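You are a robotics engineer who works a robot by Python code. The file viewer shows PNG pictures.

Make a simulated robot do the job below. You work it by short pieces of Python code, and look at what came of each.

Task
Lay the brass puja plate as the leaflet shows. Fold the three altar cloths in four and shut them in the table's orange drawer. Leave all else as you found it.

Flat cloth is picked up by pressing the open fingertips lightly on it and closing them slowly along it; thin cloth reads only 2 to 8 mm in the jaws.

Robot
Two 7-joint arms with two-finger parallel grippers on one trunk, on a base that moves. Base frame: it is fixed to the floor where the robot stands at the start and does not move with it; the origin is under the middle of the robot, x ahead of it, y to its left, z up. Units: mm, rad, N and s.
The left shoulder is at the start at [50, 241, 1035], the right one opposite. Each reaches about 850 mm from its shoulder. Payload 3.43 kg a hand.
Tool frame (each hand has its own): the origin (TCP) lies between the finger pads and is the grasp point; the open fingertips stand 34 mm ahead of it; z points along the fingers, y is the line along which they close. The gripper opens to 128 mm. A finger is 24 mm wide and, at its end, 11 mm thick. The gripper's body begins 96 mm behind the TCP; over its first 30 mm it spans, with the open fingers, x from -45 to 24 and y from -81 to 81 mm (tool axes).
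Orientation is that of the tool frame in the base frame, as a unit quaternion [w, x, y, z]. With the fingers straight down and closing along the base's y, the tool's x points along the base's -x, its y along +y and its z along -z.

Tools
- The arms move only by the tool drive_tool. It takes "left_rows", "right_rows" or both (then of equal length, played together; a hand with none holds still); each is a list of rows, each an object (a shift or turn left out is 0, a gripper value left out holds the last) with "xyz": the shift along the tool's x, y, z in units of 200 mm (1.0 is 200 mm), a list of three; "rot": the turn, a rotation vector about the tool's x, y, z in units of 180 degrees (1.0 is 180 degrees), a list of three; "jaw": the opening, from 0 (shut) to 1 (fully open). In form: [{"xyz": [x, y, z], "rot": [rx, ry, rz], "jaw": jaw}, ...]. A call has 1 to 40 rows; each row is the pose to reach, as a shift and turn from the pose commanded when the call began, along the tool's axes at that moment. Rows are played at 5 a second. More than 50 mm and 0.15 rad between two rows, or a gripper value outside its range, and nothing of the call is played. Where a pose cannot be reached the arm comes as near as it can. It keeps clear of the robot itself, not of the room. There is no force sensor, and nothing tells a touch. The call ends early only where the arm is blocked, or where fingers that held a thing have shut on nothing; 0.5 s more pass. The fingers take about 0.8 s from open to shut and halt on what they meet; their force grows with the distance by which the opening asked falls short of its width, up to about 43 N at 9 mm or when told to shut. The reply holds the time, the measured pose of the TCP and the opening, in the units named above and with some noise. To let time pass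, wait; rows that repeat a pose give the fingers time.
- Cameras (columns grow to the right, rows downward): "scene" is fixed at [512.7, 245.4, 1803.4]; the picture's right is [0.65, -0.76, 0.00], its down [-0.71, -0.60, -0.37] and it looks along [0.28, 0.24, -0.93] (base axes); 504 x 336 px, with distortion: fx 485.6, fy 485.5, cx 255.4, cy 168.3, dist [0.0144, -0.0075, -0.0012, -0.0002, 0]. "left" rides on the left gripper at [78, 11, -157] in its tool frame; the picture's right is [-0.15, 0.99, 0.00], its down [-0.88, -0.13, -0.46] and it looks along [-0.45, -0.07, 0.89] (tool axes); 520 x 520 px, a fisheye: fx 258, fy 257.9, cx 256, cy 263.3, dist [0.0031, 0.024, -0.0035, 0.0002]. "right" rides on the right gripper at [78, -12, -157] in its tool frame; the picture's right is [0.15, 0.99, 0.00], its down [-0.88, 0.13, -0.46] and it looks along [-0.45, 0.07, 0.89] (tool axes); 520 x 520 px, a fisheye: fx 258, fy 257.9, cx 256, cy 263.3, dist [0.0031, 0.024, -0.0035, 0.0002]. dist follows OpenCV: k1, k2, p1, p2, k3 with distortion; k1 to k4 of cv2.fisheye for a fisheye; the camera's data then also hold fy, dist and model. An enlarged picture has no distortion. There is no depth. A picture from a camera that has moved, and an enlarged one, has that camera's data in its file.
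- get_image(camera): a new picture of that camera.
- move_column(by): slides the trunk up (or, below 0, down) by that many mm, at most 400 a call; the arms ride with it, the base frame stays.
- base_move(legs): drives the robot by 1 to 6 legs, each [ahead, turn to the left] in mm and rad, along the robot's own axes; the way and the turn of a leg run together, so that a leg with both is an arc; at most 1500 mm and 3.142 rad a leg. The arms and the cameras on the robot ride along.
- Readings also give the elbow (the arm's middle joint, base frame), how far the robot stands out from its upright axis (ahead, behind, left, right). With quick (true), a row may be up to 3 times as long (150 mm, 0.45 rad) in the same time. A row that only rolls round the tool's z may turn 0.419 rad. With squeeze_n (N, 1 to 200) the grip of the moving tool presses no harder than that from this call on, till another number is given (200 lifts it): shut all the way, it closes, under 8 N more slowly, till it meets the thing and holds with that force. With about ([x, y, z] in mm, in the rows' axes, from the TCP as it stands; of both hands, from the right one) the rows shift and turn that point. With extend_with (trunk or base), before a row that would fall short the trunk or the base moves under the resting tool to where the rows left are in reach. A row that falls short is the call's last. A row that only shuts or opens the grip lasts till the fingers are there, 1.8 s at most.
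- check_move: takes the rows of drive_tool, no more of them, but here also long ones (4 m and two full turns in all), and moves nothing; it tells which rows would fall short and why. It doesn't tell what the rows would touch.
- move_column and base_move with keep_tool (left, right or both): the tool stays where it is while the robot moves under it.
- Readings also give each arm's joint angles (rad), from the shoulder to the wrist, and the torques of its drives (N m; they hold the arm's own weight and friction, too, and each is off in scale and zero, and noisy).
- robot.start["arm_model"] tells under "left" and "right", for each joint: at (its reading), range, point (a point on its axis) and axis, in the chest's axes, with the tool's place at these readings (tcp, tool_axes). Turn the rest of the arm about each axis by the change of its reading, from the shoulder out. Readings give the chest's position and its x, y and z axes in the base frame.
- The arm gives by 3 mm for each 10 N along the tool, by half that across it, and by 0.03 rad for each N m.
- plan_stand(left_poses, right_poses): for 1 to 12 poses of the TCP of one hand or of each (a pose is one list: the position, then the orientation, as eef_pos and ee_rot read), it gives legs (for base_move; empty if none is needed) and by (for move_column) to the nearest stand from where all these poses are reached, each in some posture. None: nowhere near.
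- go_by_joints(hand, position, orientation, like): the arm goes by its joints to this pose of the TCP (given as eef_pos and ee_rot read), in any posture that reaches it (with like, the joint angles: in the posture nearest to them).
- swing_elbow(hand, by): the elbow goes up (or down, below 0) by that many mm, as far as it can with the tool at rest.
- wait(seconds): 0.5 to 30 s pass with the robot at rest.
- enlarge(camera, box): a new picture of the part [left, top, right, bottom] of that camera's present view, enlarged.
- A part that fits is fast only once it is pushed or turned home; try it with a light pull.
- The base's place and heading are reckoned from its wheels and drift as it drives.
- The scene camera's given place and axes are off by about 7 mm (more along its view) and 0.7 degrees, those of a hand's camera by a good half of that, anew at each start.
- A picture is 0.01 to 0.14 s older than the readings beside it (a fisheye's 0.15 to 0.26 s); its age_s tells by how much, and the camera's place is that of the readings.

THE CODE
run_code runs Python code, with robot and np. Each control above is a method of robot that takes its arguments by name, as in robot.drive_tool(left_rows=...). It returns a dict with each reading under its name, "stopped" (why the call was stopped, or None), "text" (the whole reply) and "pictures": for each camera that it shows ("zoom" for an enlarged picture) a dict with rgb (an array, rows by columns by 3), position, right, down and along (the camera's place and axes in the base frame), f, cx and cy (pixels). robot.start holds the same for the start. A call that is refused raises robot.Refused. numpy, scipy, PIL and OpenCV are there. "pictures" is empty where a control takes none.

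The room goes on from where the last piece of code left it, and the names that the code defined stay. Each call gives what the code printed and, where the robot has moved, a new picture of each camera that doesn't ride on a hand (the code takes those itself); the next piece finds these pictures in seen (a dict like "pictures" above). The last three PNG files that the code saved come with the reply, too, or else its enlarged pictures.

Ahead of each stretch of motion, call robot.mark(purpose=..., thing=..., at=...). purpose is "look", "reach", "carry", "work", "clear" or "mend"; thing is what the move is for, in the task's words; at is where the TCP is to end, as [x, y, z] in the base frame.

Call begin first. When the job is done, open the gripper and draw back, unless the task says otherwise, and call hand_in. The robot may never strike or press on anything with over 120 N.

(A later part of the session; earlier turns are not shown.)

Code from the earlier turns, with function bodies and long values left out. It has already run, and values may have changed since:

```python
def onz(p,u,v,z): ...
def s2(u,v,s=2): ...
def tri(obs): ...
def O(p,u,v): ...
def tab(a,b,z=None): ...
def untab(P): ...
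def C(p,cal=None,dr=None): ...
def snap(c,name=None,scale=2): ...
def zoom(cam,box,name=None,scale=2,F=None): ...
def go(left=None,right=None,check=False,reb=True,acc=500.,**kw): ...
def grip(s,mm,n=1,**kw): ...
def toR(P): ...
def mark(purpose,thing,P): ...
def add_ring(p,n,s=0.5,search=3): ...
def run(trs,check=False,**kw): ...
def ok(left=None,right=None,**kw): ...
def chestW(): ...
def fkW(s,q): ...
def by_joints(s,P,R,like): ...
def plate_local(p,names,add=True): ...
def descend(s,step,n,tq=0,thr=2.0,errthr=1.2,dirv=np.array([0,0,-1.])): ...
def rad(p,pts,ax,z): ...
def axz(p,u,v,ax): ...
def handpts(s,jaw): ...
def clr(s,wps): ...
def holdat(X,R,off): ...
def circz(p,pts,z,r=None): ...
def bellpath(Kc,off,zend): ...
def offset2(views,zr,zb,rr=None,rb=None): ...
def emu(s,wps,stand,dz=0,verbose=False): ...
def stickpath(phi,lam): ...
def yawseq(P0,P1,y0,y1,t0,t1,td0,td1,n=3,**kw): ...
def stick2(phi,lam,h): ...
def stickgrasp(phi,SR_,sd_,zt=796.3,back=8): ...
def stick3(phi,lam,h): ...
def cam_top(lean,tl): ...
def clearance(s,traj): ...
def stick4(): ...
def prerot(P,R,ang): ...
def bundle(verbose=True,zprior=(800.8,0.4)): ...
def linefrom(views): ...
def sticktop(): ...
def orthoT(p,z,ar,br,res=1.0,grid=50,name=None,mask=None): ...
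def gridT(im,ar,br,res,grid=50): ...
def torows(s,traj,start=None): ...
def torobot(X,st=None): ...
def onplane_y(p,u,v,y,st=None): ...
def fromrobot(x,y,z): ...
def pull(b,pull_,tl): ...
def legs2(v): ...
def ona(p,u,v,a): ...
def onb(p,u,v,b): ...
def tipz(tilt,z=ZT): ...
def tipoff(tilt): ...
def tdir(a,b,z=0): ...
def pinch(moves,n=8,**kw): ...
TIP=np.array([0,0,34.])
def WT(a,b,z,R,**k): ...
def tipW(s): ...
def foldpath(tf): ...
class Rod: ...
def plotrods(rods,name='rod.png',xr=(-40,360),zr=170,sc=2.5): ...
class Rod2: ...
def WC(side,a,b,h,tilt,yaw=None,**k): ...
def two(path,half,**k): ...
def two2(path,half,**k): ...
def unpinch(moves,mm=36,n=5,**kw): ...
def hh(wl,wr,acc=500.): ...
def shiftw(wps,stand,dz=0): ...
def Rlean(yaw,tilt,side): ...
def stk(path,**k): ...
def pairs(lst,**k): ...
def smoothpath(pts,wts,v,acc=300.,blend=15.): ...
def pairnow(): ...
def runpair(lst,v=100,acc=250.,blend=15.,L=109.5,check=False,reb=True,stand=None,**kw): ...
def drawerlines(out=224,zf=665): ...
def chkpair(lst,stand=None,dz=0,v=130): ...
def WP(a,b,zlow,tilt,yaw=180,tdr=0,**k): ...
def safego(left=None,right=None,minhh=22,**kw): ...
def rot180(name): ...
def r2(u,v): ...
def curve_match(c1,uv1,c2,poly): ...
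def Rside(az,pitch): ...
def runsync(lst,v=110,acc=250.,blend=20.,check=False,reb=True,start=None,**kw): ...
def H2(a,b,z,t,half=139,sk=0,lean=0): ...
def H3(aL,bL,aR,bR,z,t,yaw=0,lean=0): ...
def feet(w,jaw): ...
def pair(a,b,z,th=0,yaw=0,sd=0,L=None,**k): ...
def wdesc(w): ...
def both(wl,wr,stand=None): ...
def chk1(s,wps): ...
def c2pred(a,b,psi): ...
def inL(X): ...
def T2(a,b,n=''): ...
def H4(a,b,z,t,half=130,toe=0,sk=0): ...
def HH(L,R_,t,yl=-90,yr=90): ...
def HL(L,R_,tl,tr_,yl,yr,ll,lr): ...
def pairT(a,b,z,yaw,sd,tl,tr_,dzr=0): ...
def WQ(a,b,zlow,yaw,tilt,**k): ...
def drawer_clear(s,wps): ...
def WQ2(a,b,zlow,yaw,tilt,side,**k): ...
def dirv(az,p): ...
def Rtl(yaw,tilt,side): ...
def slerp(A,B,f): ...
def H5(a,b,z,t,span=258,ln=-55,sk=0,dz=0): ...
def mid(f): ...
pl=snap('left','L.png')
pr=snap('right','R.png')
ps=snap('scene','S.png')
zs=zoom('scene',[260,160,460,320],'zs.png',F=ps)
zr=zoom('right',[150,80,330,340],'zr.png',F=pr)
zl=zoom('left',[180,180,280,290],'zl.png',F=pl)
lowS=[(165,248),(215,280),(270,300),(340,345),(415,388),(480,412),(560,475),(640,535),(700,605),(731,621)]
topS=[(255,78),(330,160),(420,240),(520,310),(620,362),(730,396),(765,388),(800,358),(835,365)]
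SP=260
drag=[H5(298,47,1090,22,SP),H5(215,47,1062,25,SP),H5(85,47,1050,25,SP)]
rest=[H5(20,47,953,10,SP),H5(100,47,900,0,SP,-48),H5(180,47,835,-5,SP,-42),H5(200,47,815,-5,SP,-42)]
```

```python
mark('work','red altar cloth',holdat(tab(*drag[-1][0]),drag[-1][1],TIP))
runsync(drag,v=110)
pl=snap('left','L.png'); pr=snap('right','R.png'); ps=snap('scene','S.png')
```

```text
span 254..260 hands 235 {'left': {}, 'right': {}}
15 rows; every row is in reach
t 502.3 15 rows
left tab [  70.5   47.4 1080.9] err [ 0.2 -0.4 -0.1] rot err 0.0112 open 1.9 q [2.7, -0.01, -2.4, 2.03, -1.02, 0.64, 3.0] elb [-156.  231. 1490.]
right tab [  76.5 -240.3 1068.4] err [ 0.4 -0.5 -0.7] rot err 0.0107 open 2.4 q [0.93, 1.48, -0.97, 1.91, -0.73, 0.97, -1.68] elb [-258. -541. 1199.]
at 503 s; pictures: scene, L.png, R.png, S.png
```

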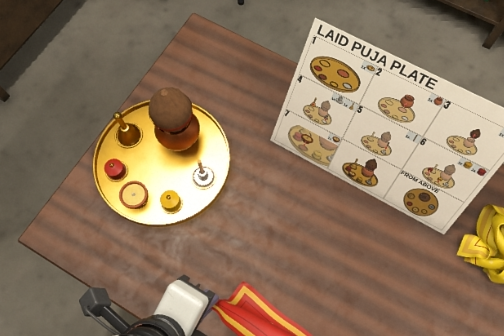

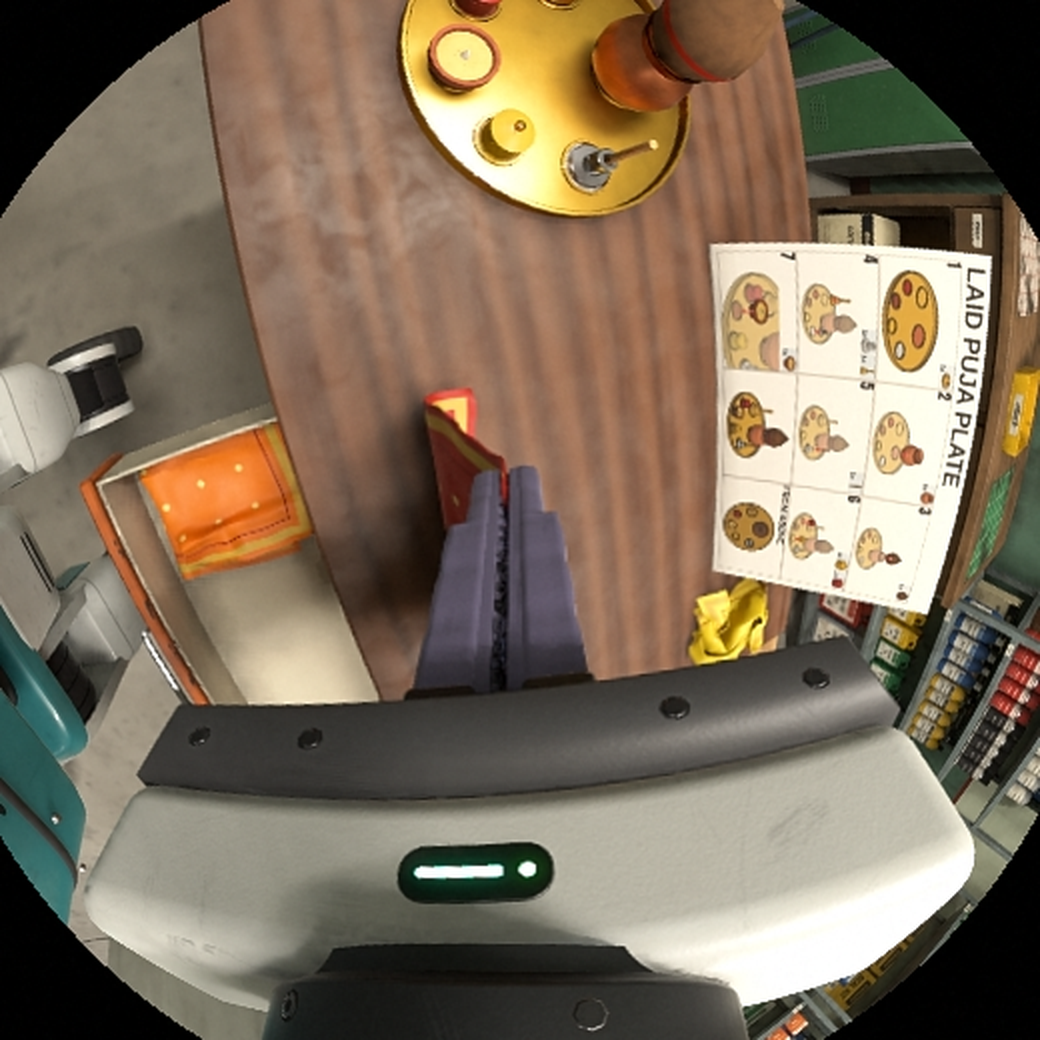

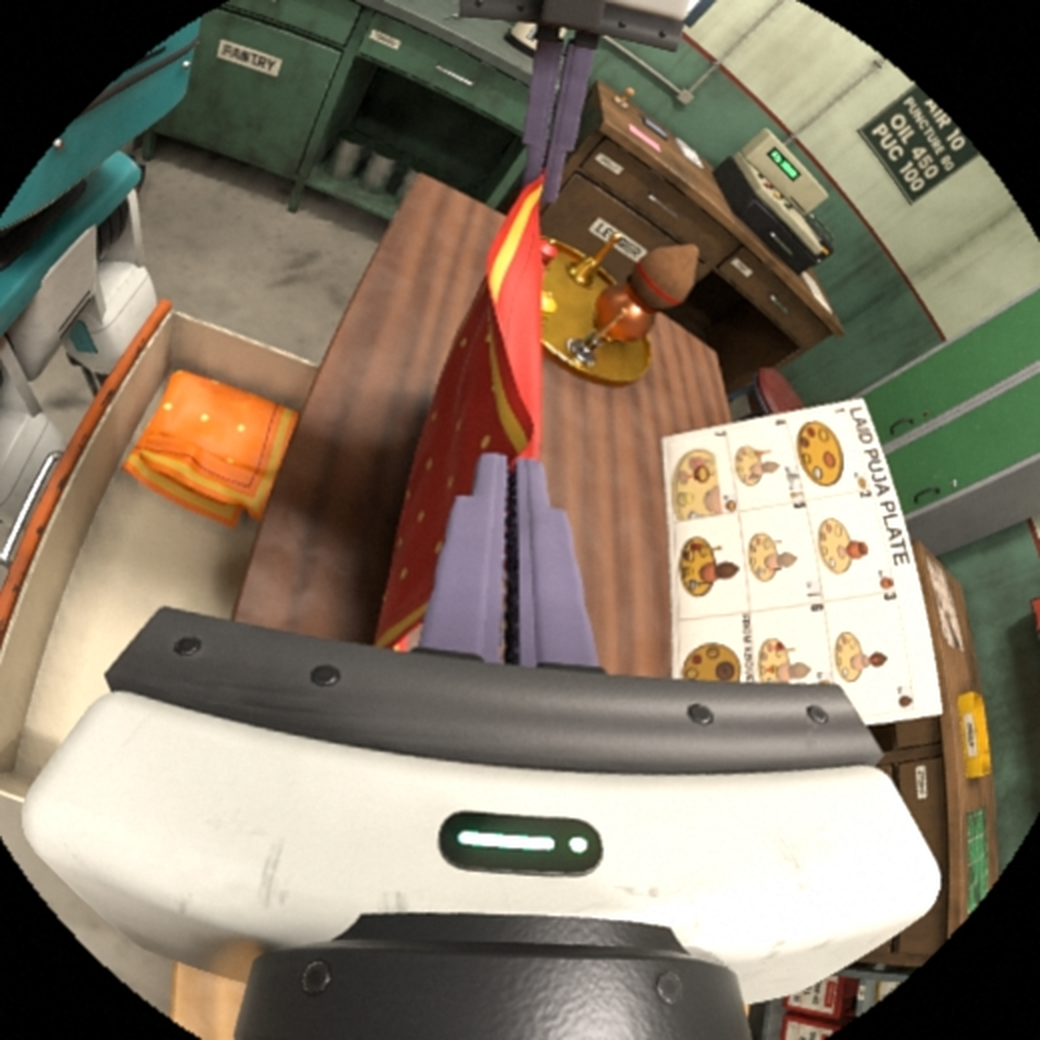

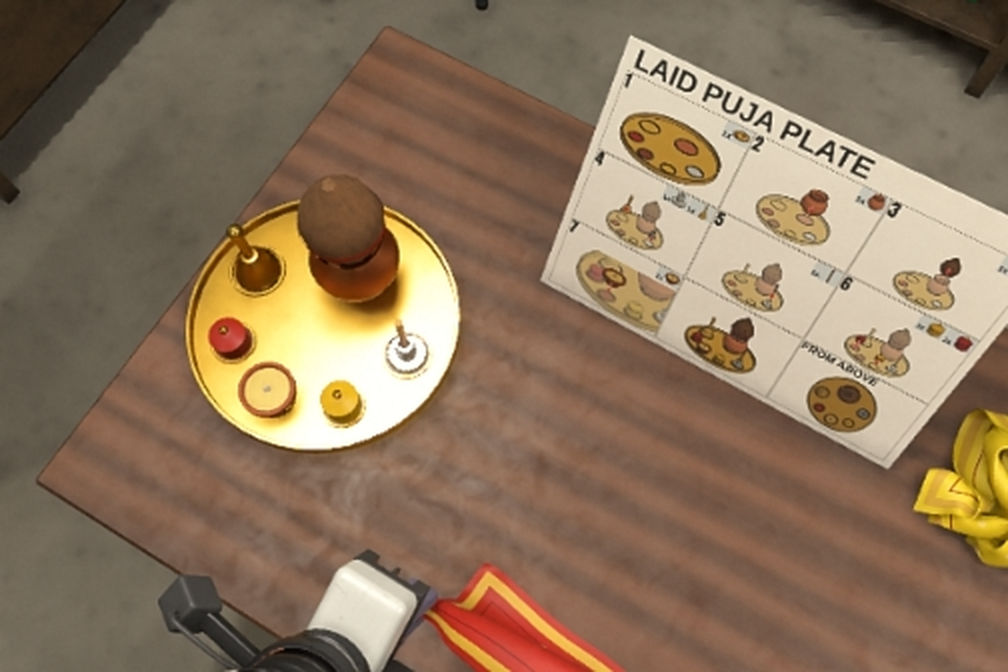

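```python
print(untab(onz(C(ps),*s2(490,565),802)),untab(onz(C(ps),*s2(620,668),802)),untab(onz(C(pl),*s2(472,389),802)),untab(onz(C(pl),*s2(426,397),812)))
zl=zoom('left',[190,170,290,270],'zl.png',F=pl); zr=zoom('right',[160,240,260,340],'zr.png',F=pr)
```

```text
[159.20835866  40.71603446 802.        ] [ 138.72298255 -119.47408068  802.        ] [159.48945072  39.8981165  802.        ] [115.16842954  45.66526168 812.        ]
at 503 s; pictures: zl.png, zr.png
```

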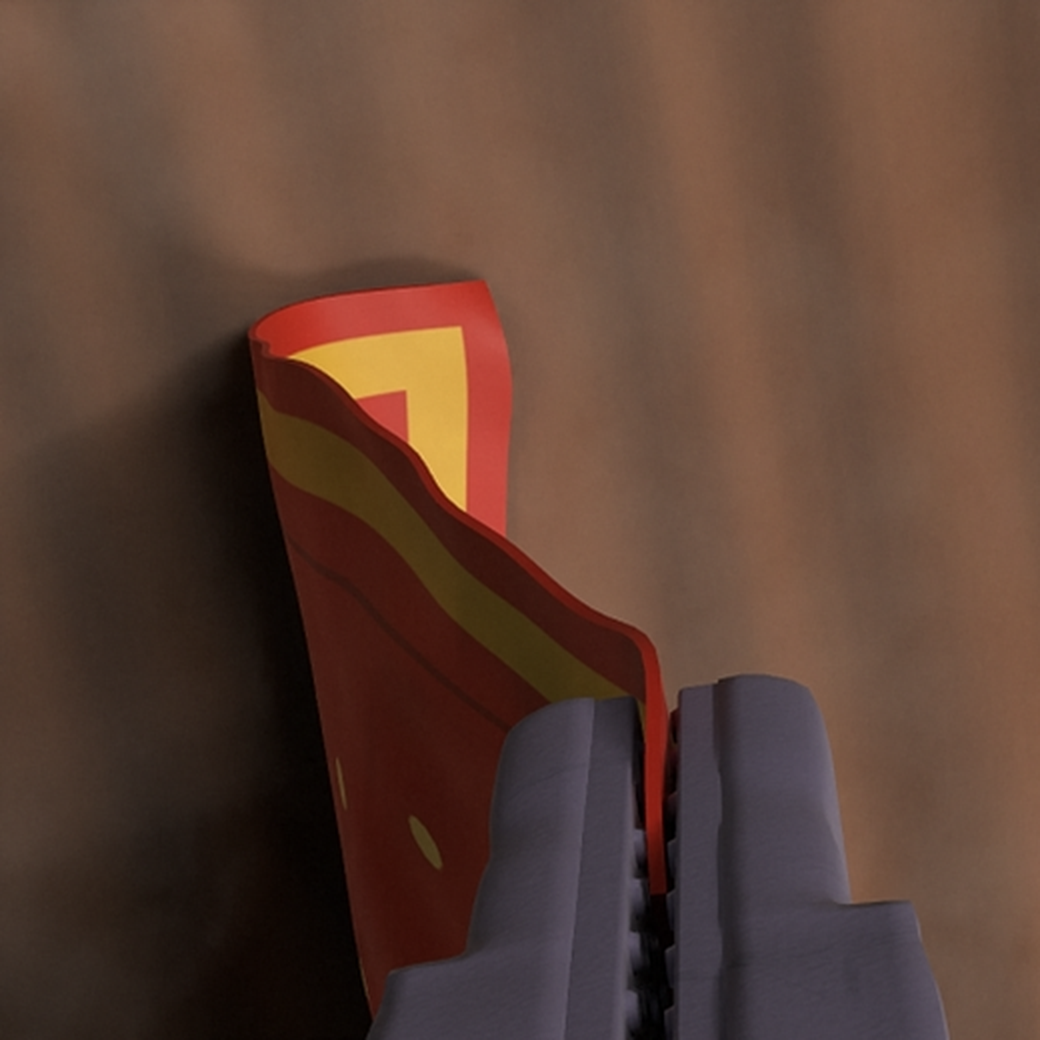

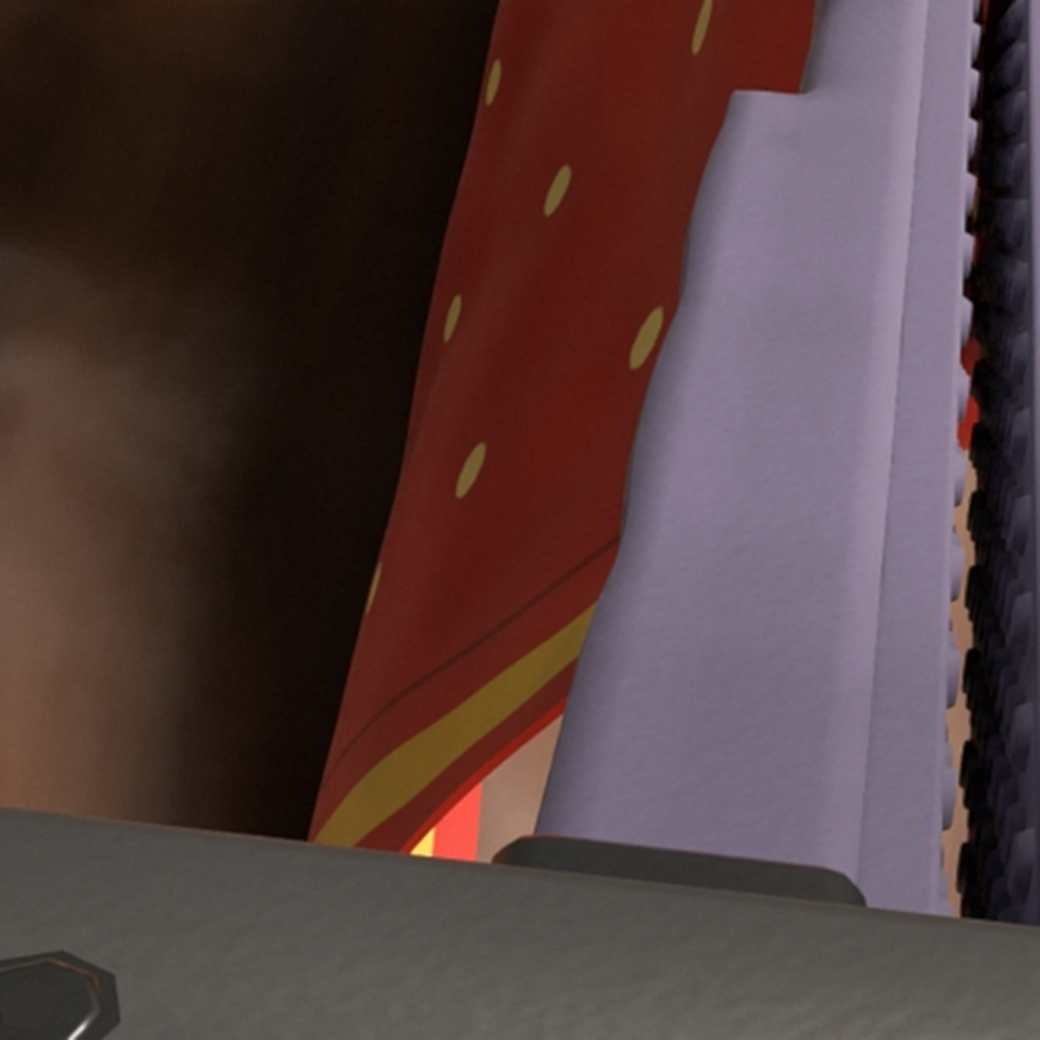

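```python
for uv in [(481,790),(478,858)]: print(untab(onz(C(zr),*s2(*uv),802)))
for uv in [(484,281),(511,380),(506,530),(462,327),(466,500),(400,287),(330,296)]: print(untab(onz(C(zl),*s2(*uv),802)))
zs=zoom('scene',[200,260,320,336],'zs.png',F=ps)
```

```text
[ 136.44742578 -217.19056189  802.        ]
[ 138.06503608 -228.38697681  802.        ]
[159.21682706  39.98264897 802.        ]
[160.67138479  21.9577648  802.        ]
[154.28522566  -4.32025531 802.        ]
[153.6045233   33.23445082 802.        ]
[147.95680834   3.12796301 802.        ]
[143.99648568  42.55822477 802.        ]
[131.46509176  44.0041319  802.        ]
at 503 s; pictures: zs.png
```

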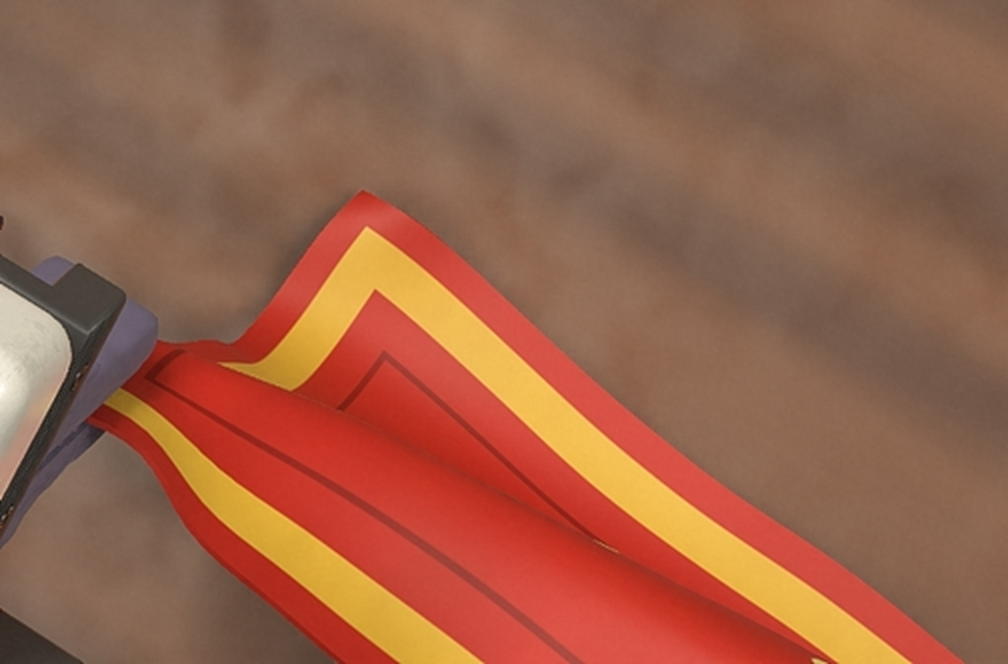

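```python
relay=[H5(105,47,1100,22,SP,dz=-6),H5(180,47,1112,20,SP,dz=-14),H5(285,47,1108,20,SP,dz=-17)]
drag=[H5(278,47,1082,22,SP,dz=-17),H5(215,47,1060,25,SP,dz=-17),H5(128,47,1050,25,SP,dz=-17)]
mark('mend','red altar cloth',holdat(tab(*drag[-1][0]),drag[-1][1],TIP))
if runsync(relay,v=130) is not None: runsync(drag,v=100)
pl=snap('left'); pr=snap('right','R.png'); ps=snap('scene'); zl=zoom('left',[190,170,290,270],'zl.png',F=pl);zs=zoom('scene',[220,220,400,336],'zs.png',F=ps)
```

```text
span 260..261 hands 241 {'left': {}, 'right': {}}
12 rows; every row is in reach
t 505.7 12 rows
left tab [ 273.4   47.8 1140. ] err [ 0.1 -0.8 -0.1] rot err 0.0042 open 1.9 q [2.15, -0.02, -2.23, 0.94, -0.96, 1.21, 2.33] elb [ -37.  228. 1376.]
right tab [ 278.1 -239.8 1110.9] err [ 0.4 -1.  -1.6] rot err 0.0103 open 2.4 q [1.37, 0.72, -0.98, 0.83, -1.05, 1.47, -1.66] elb [ -60. -425. 1180.]
span 260..261 hands 241 {'left': {}, 'right': {}}
12 rows; every row is in reach
t 508.9 12 rows
left tab [ 114.    47.3 1080.6] err [-0.3 -0.4  0.2] rot err 0.0016 open 1.9 q [2.5, 0.09, -2.33, 1.89, -1.19, 0.81, 3.01] elb [-106.  261. 1458.]
right tab [ 120.2 -241.2 1050.5] err [-0.5  0.3  0.2] rot err 0.0035 open 2.4 q [0.89, 1.31, -0.91, 1.74, -0.83, 1.03, -1.67] elb [-219. -529. 1168.]
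at 509 s; pictures: scene, R.png, zl.png, zs.png
```

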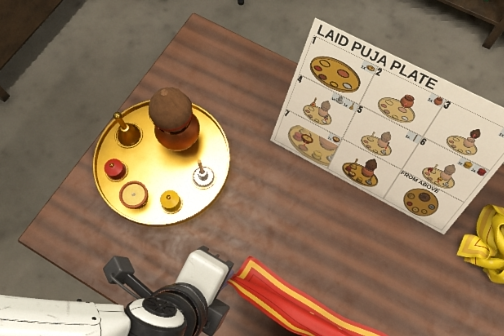

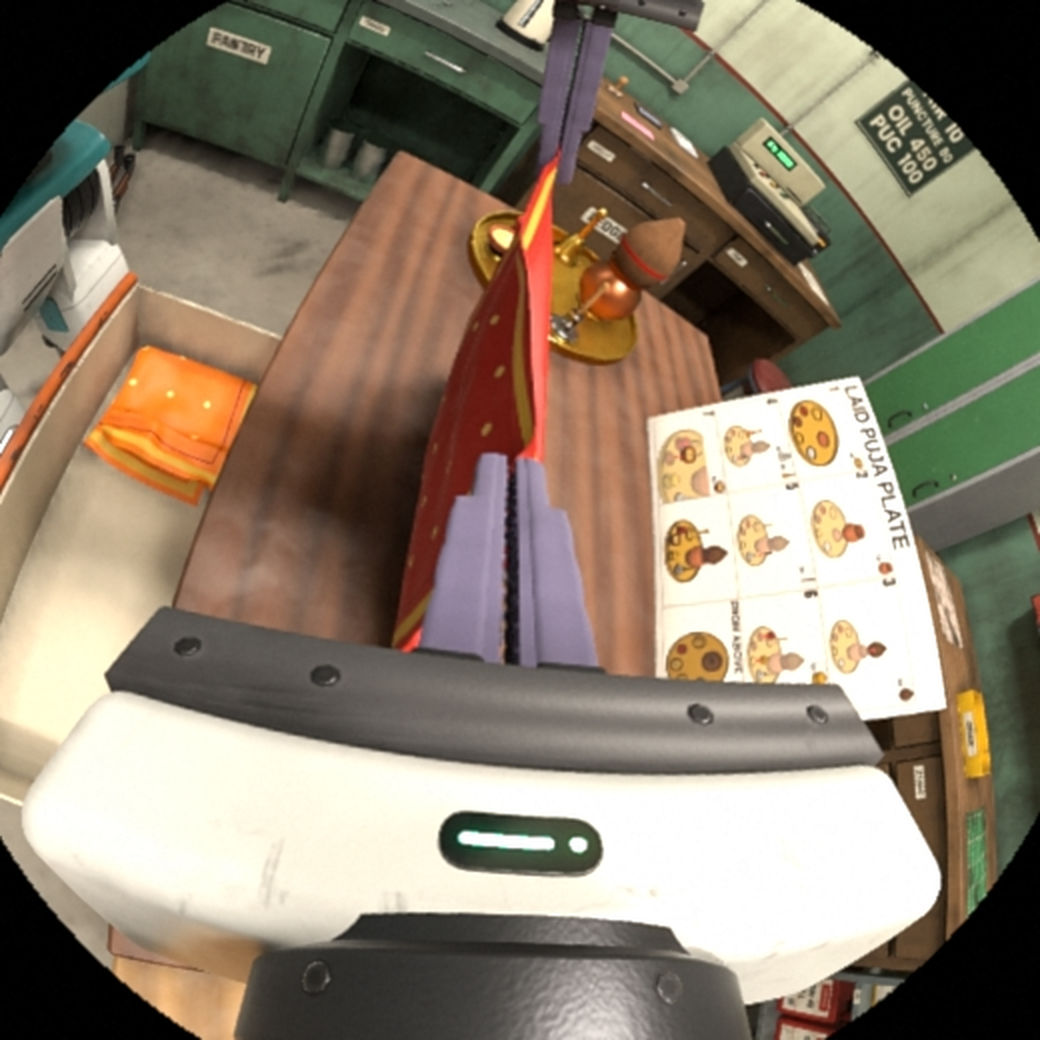

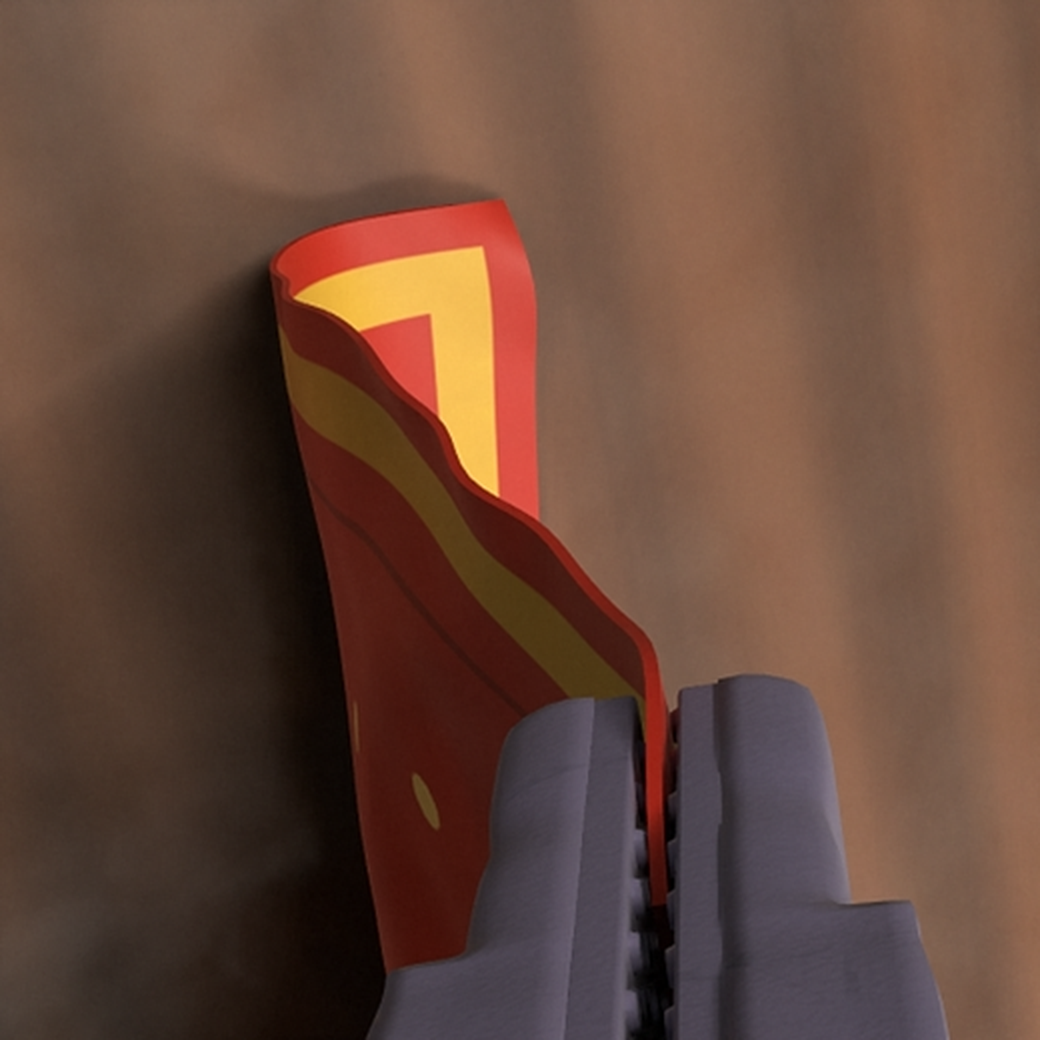

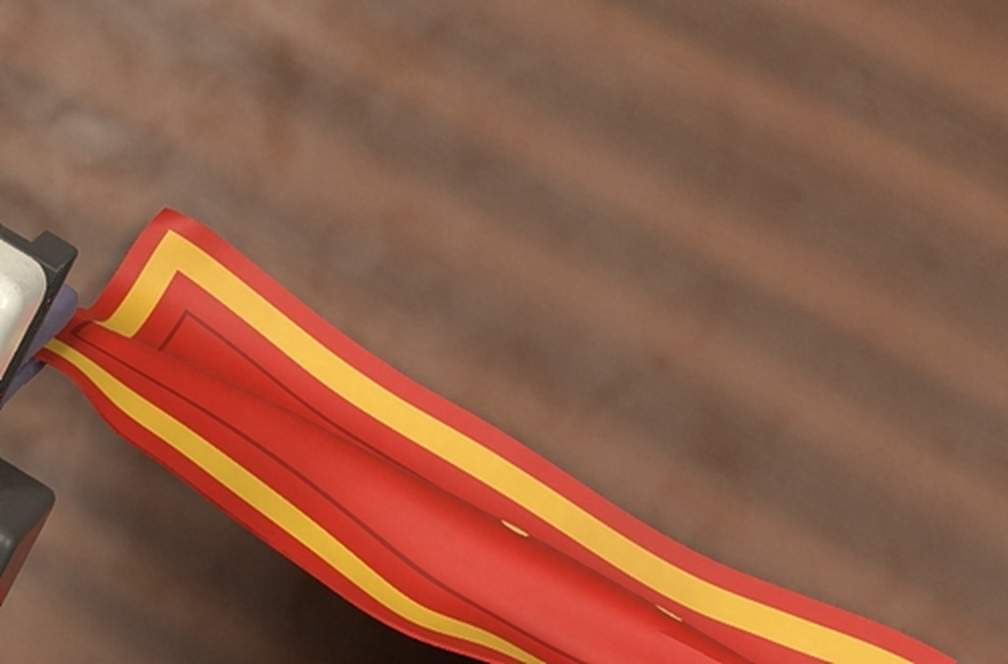

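```python
for uv in [(165,208),(360,348),(510,435),(700,557),(900,627),(950,658)]: print(untab(onz(C(zs),*s2(*uv),802)).round(1))
for uv in [(504,200),(537,320),(538,510),(400,210)]: print('L',untab(onz(C(zl),*s2(*uv),802)).round(1))
rev=[H5(100,47,1005,22,SP,dz=-17),H5(62,47,955,10,SP,dz=-17)]
rest=[H5(120,47,905,0,SP,-48,dz=-12),H5(185,47,840,-5,SP,-42,dz=-5),H5(205,47,815,-5,SP,-42)]
print(runsync(rev+rest,v=250,check=True))
```

```text
[210.1  59.9 802. ]
[202.2 -26.9 802. ]
[202.7 -88.1 802. ]
[ 199.7 -165.6  802. ]
[ 214.1 -236.4  802. ]
[ 213.6 -255.8  802. ]
L [210.3  54.4 802. ]
L [212.4  32.9 802. ]
L [ 2.061e+02 -5.000e-01  8.020e+02]
L [191.5  56.7 802. ]
span 260..261 hands 239 {'left': {'table': 14.3}, 'right': {'table': 6.3}}
13 rows; every row is in reach
True
at 509 s; pictures: scene
```

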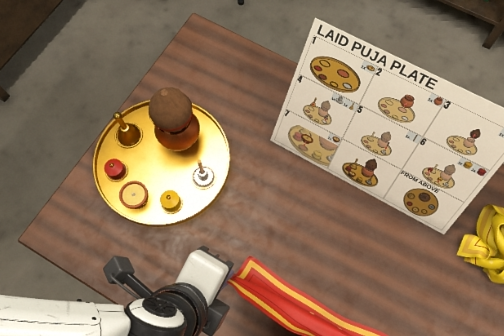

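```python
fold=[H5(100,46,1005,22,SP,dz=-17),H5(58,45,952,10,SP,dz=-17),H5(100,45,915,0,SP,-50,dz=-15,sk=3),H5(150,45,872,-5,SP,-45,dz=-9,sk=5)]
mark('work','red altar cloth',holdat(tab(*fold[-1][0]),fold[-1][1],TIP))
runsync(fold,v=100)
pl=snap('left'); pr=snap('right'); ps=snap('scene'); zl=zoom('left',[150,130,330,310],'zl.png',F=pl); zr=zoom('right',[130,70,390,330],'zr.png',F=pr); zs=zoom('scene',[220,220,400,336],'zs.png',F=ps)
```

```text
span 260..261 hands 240 {'left': {}, 'right': {'table': 53.9}}
17 rows; every row is in reach
t 512.9 17 rows
left tab [157.9  44.8 905.9] err [ 0.   0.2 -0. ] rot err 0.0045 open 1.9 q [1.78, 0.03, -2.23, 1.13, -0.98, 1.16, 2.44] elb [   3.  243. 1268.]
right tab [ 146.6 -238.8  886.8] err [ 0.6 -0.1  0.2] rot err 0.0074 open 2.4 q [0.98, 0.9, -1.13, 1.2, -1.09, 1.34, -1.46] elb [-124. -464. 1107.]
at 513 s; pictures: scene, zl.png, zr.png, zs.png
```

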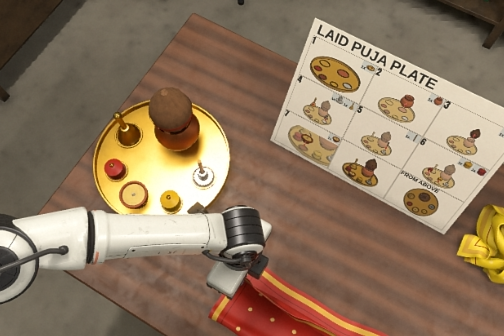

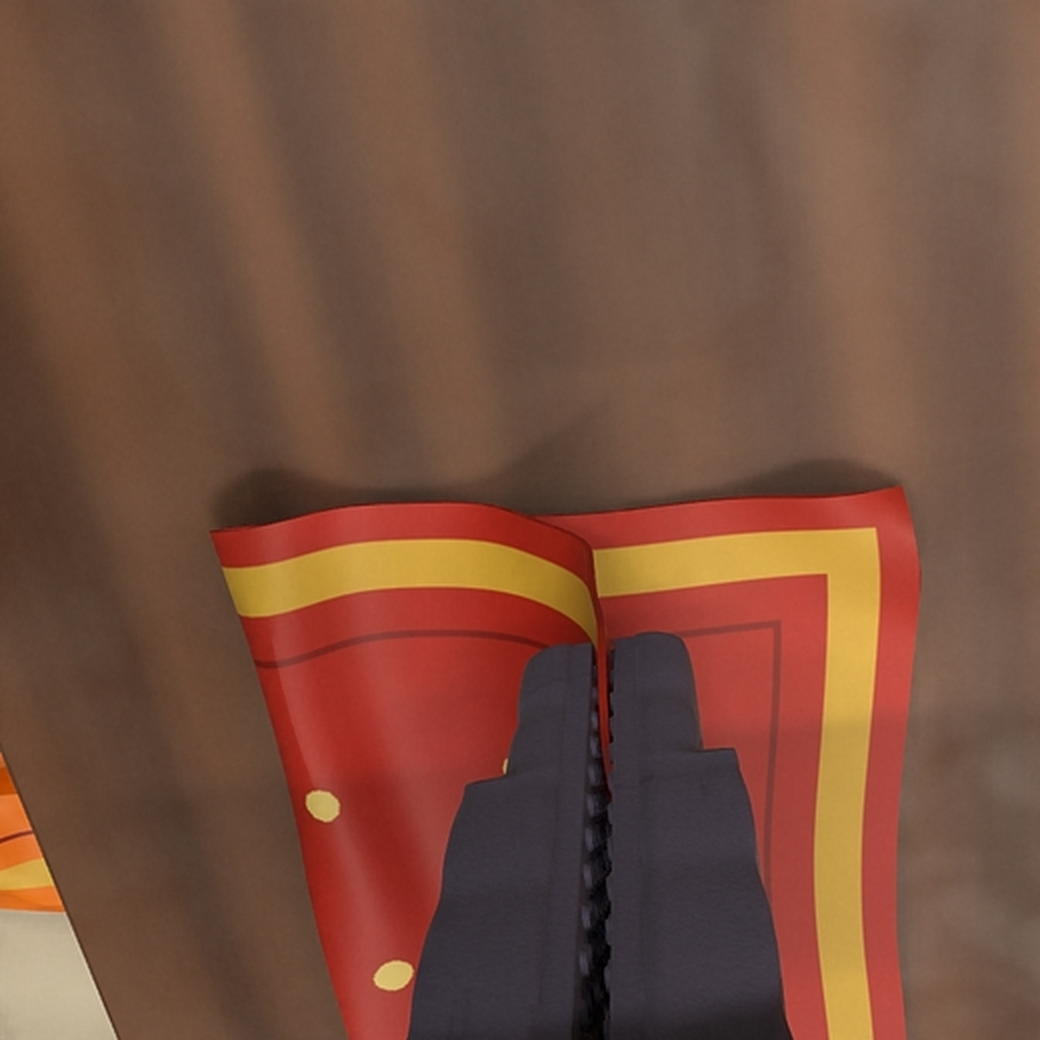

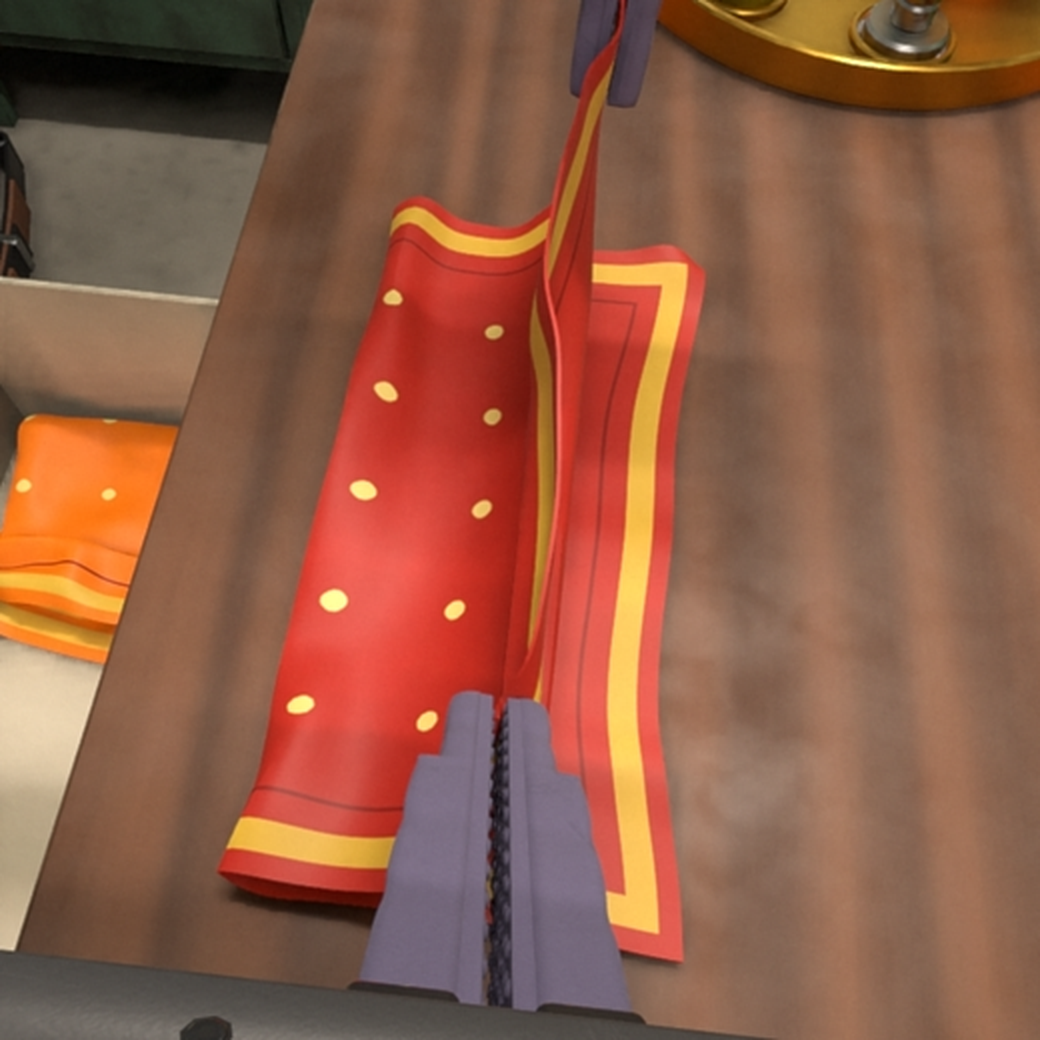

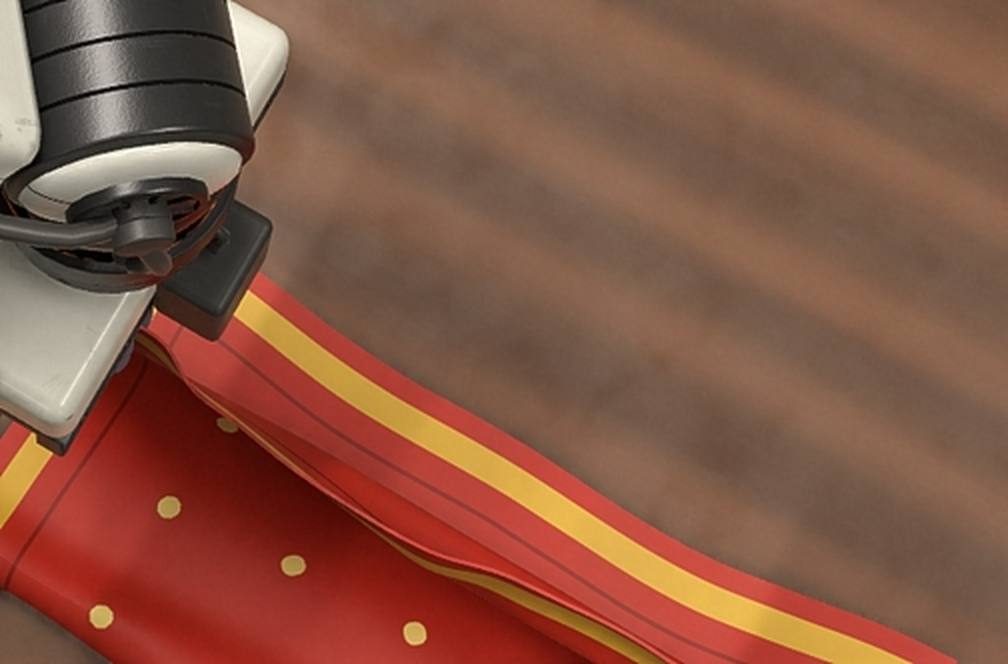

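```python
f=lambda p,uv,z: untab(onz(C(p),*s2(*uv),z)).round(1)
print('LL',untab(tri([O(zl,903,487),O(zr,672,246)])[0]).round(1),'stripe',untab(tri([O(zl,876,528),O(zr,687,263)])[0]).round(1))
print('LR',f(zr,(683,961),801.5),'edge',f(zr,(660,700),801.5),f(zr,(672,480),801.5))
print('foldR',f(zr,(219,871),810),f(zr,(262,770),808),f(zr,(320,520),808),f(zr,(372,310),810),f(zr,(393,210),815))
print('foldL',f(zl,(211,531),810),f(zl,(340,1020),808))
print('upper right side edge',f(zr,(300,888),812),f(zr,(380,892),806),'lower',f(zr,(375,906),801.5),f(zr,(620,950),801.5))
print('upper left side',f(zl,(340,508),806),f(zl,(460,503),812),'lower',f(zl,(560,514),801.5),f(zl,(700,499),801.5))
for a_,b_ in [((323,805),(393,298)),((393,975),(386,391))]: print(tri([O(zl,*a_),O(zr,*b_)])[1],untab(tri([O(zl,*a_),O(zr,*b_)])[0]).round(1))
for uv in [(300,704),(427,720),(333,600),(455,609),(363,490),(482,509)]: print(uv,f(zr,uv,804))
```

```text
LL [207.   49.  810.8] stripe [207.8  40.6 809.5]
LR [ 213.8 -261.4  801.5] edge [ 201.7 -166.9  801.5] [202.  -66.4 801.5]
foldR [  58.3 -250.8  810. ] [  64.1 -213.7  808. ] [  64.7 -109.   808. ] [ 6.74e+01 -8.00e-01  8.10e+02] [ 68.6  53.4 815. ]
foldL [ 67.6  65.1 810. ] [ 61.8 -62.9 808. ]
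upper right side edge [  86.3 -253.7  812. ] [ 111.2 -250.9  806. ] lower [ 109.6 -255.   801.5] [ 192.7 -260.2  801.5]
upper left side [ 94.4  65.5 806. ] [121.  65. 812.] lower [138.6  57.4 801.5] [167.6  57.  801.5]
[0.2, 0.2] [ 83.3  -5.1 816.1]
[0.2, 0.2] [ 87.4 -53.3 814.3]
(300, 704) [  71.  -185.7  804. ]
(427, 720) [ 117.6 -186.4  804. ]
(333, 600) [  74.9 -141.3  804. ]
(455, 609) [ 121.6 -139.5  804. ]
(363, 490) [ 77.7 -89.6 804. ]
(482, 509) [126.3 -92.7 804. ]
at 513 s; pictures: none, as the robot has not moved
```

```python
redo=[H5(110,44,922,0,SP,-50,dz=-15,sk=3),H5(68,44,950,8,SP,-52,dz=-17),H5(42,44,928,8,SP,-52,dz=-17),H5(60,43,912,0,SP,-50,dz=-16),H5(105,43,890,-3,SP,-48,dz=-14,sk=3),H5(158,43,852,-5,SP,-44,dz=-8,sk=5)]
mark('mend','red altar cloth',holdat(tab(*redo[-1][0]),redo[-1][1],TIP))
runsync(redo,v=110,blend=10)
pl=snap('left'); pr=snap('right'); ps=snap('scene'); zl=zoom('left',[150,130,330,310],'zl.png',F=pl); zr=zoom('right',[130,70,390,330],'zr.png',F=pr)
```

```text
span 260..261 hands 239 {'left': {'table': 51.3}, 'right': {'table': 35.0}}
18 rows; every row is in reach
t 517.1 18 rows
left tab [166.   43.  885.9] err [-0.1 -0.  -0. ] rot err 0.0044 open 1.9 q [1.71, 0.01, -2.22, 1.05, -1.02, 1.16, 2.42] elb [   6.  237. 1248.]
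right tab [ 154.7 -240.5  868.5] err [ 0.4 -0.  -0.1] rot err 0.0041 open 2.4 q [0.99, 0.85, -1.16, 1.12, -1.1, 1.33, -1.48] elb [-116. -455. 1104.]
at 517 s; pictures: scene, zl.png, zr.png
```

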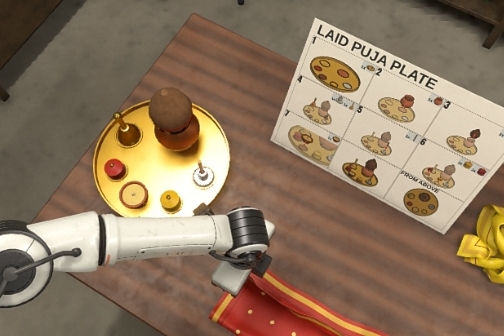

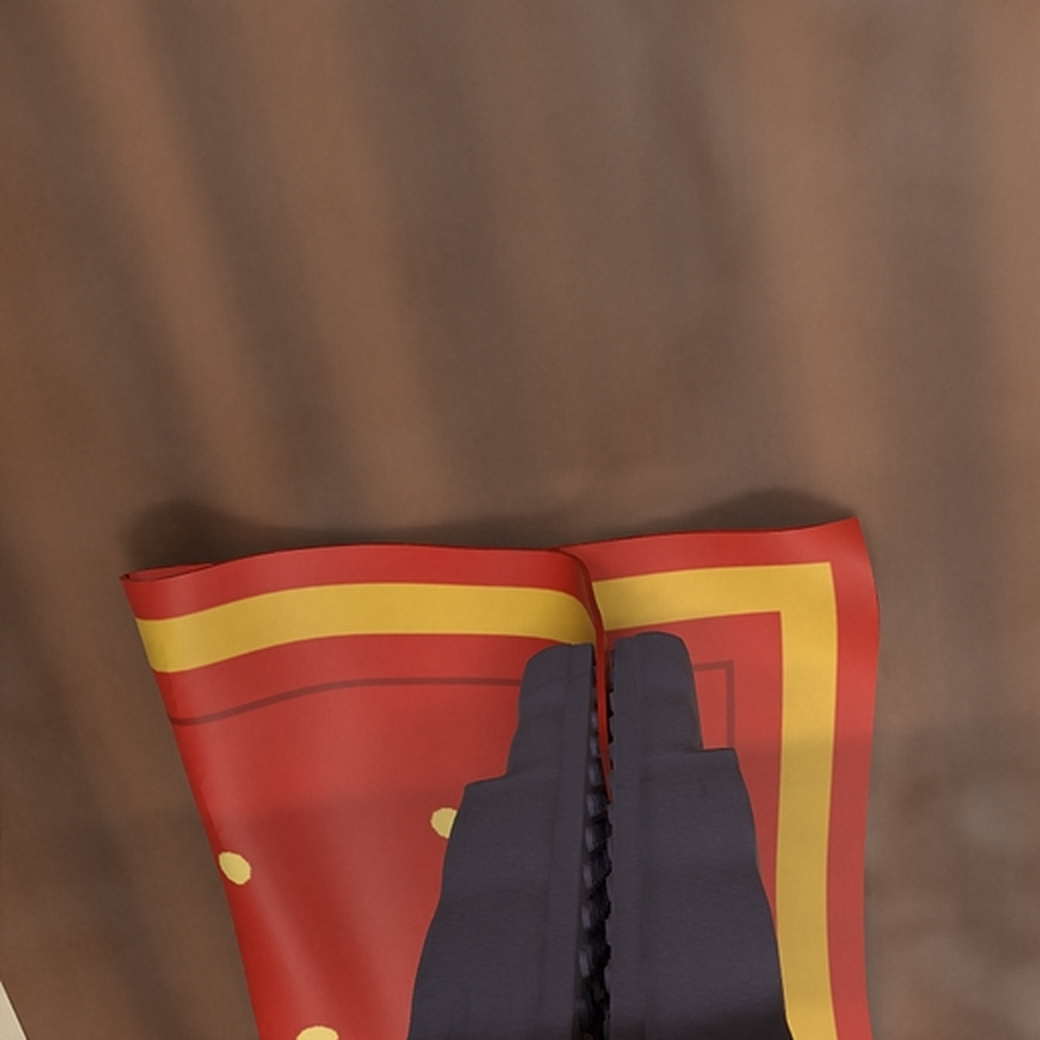

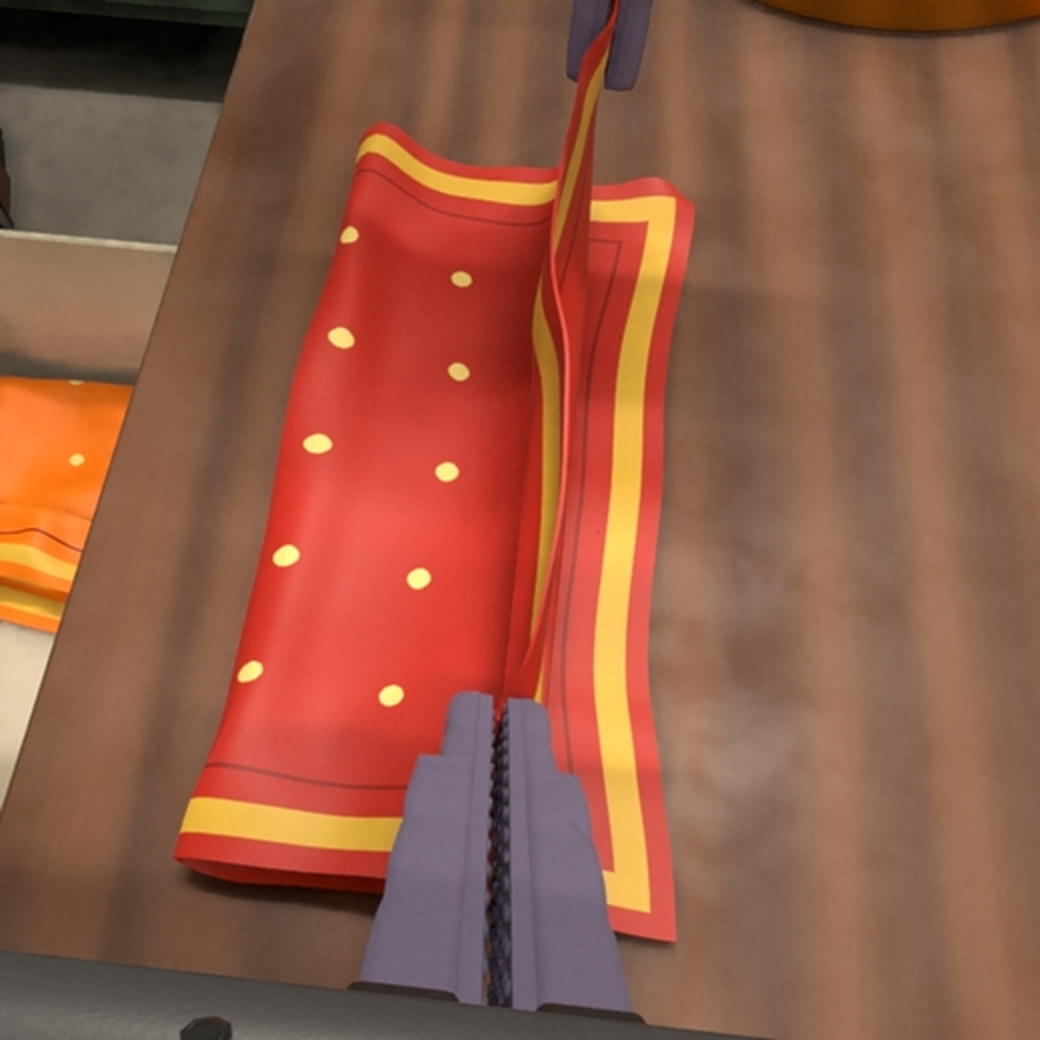

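```python
print('LL',untab(tri([O(zl,858,518),O(zr,660,179)])[0]).round(1),'LR',f(zr,(676,941),801.5),'edge',f(zr,(650,660),801.5),f(zr,(665,400),801.5))
print('foldR',f(zr,(174,857),810),f(zr,(222,720),808),f(zr,(275,470),808),f(zr,(330,270),810))
print('foldL',f(zl,(120,577),812),f(zl,(258,1030),808))
for a_,b_ in [((235,867),(349,235)),((445,822),(461,279))]: print(tri([O(zl,*a_),O(zr,*b_)])[1],untab(tri([O(zl,*a_),O(zr,*b_)])[0]).round(1))
for uv in [(391,695),(418,578),(447,471),(459,372)]: print(uv,f(zr,uv,804))
```

```text
LL [206.   48.3 809.3] LR [ 214.8 -261.9  801.5] edge [ 202.2 -166.4  801.5] [202.6 -53.6 801.5]
foldR [  58.6 -253.9  810. ] [  62.8 -207.1  808. ] [  61.3 -108.5  808. ] [ 65.7 -13.5 810. ]
foldL [ 66.1  63.4 812. ] [ 59.9 -48.6 808. ]
[0.5, 0.5] [ 78.6  -7.5 816.6]
[1.1, 1.1] [121.7  -8.6 803.4]
(391, 695) [ 115.5 -190.5  804. ]
(418, 578) [ 118.4 -144.7  804. ]
(447, 471) [122.9 -98.4 804. ]
(459, 372) [121.7 -52.  804. ]
at 517 s; pictures: none, as the robot has not moved
```

```python
fin=[((183,42,832),Rtl(-90,-6,0),(168,-217,829),Rtl(270,-6,-44)),((198,42,814),Rtl(-90,-7,0),(181,-218,816),Rtl(270,-7,-44))]
mark('work','red altar cloth',holdat(tab(*fin[-1][0]),fin[-1][1],TIP))
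runsync(fin,v=70,blend=10)
pl=snap('left'); pr=snap('right'); ps=snap('scene'); zl=zoom('left',[150,150,330,330],'zl.png',F=pl); zr=zoom('right',[130,70,390,330],'zr.png',F=pr); zs=zoom('scene',[300,270,440,336],'zs.png',F=ps)
```

```text
span 260..261 hands 239 {'left': {'table': 13.0}, 'right': {'table': 6.7}}
5 rows; every row is in reach
t 518.7 5 rows
left tab [201.4  42.  848.6] err [ 0.7  0.1 -0.9] rot err 0.0034 open 1.9 q [1.51, -0.13, -2.2, 0.6, -0.99, 1.28, 2.18] elb [1.000e+00 1.930e+02 1.187e+03]
right tab [ 184.  -241.6  841. ] err [-0.   0.  -0.7] rot err 0.0027 open 2.4 q [1.03, 0.68, -1.17, 0.79, -1.11, 1.41, -1.61] elb [ -81. -413. 1093.]
at 519 s; pictures: scene, zl.png, zr.png, zs.png
```

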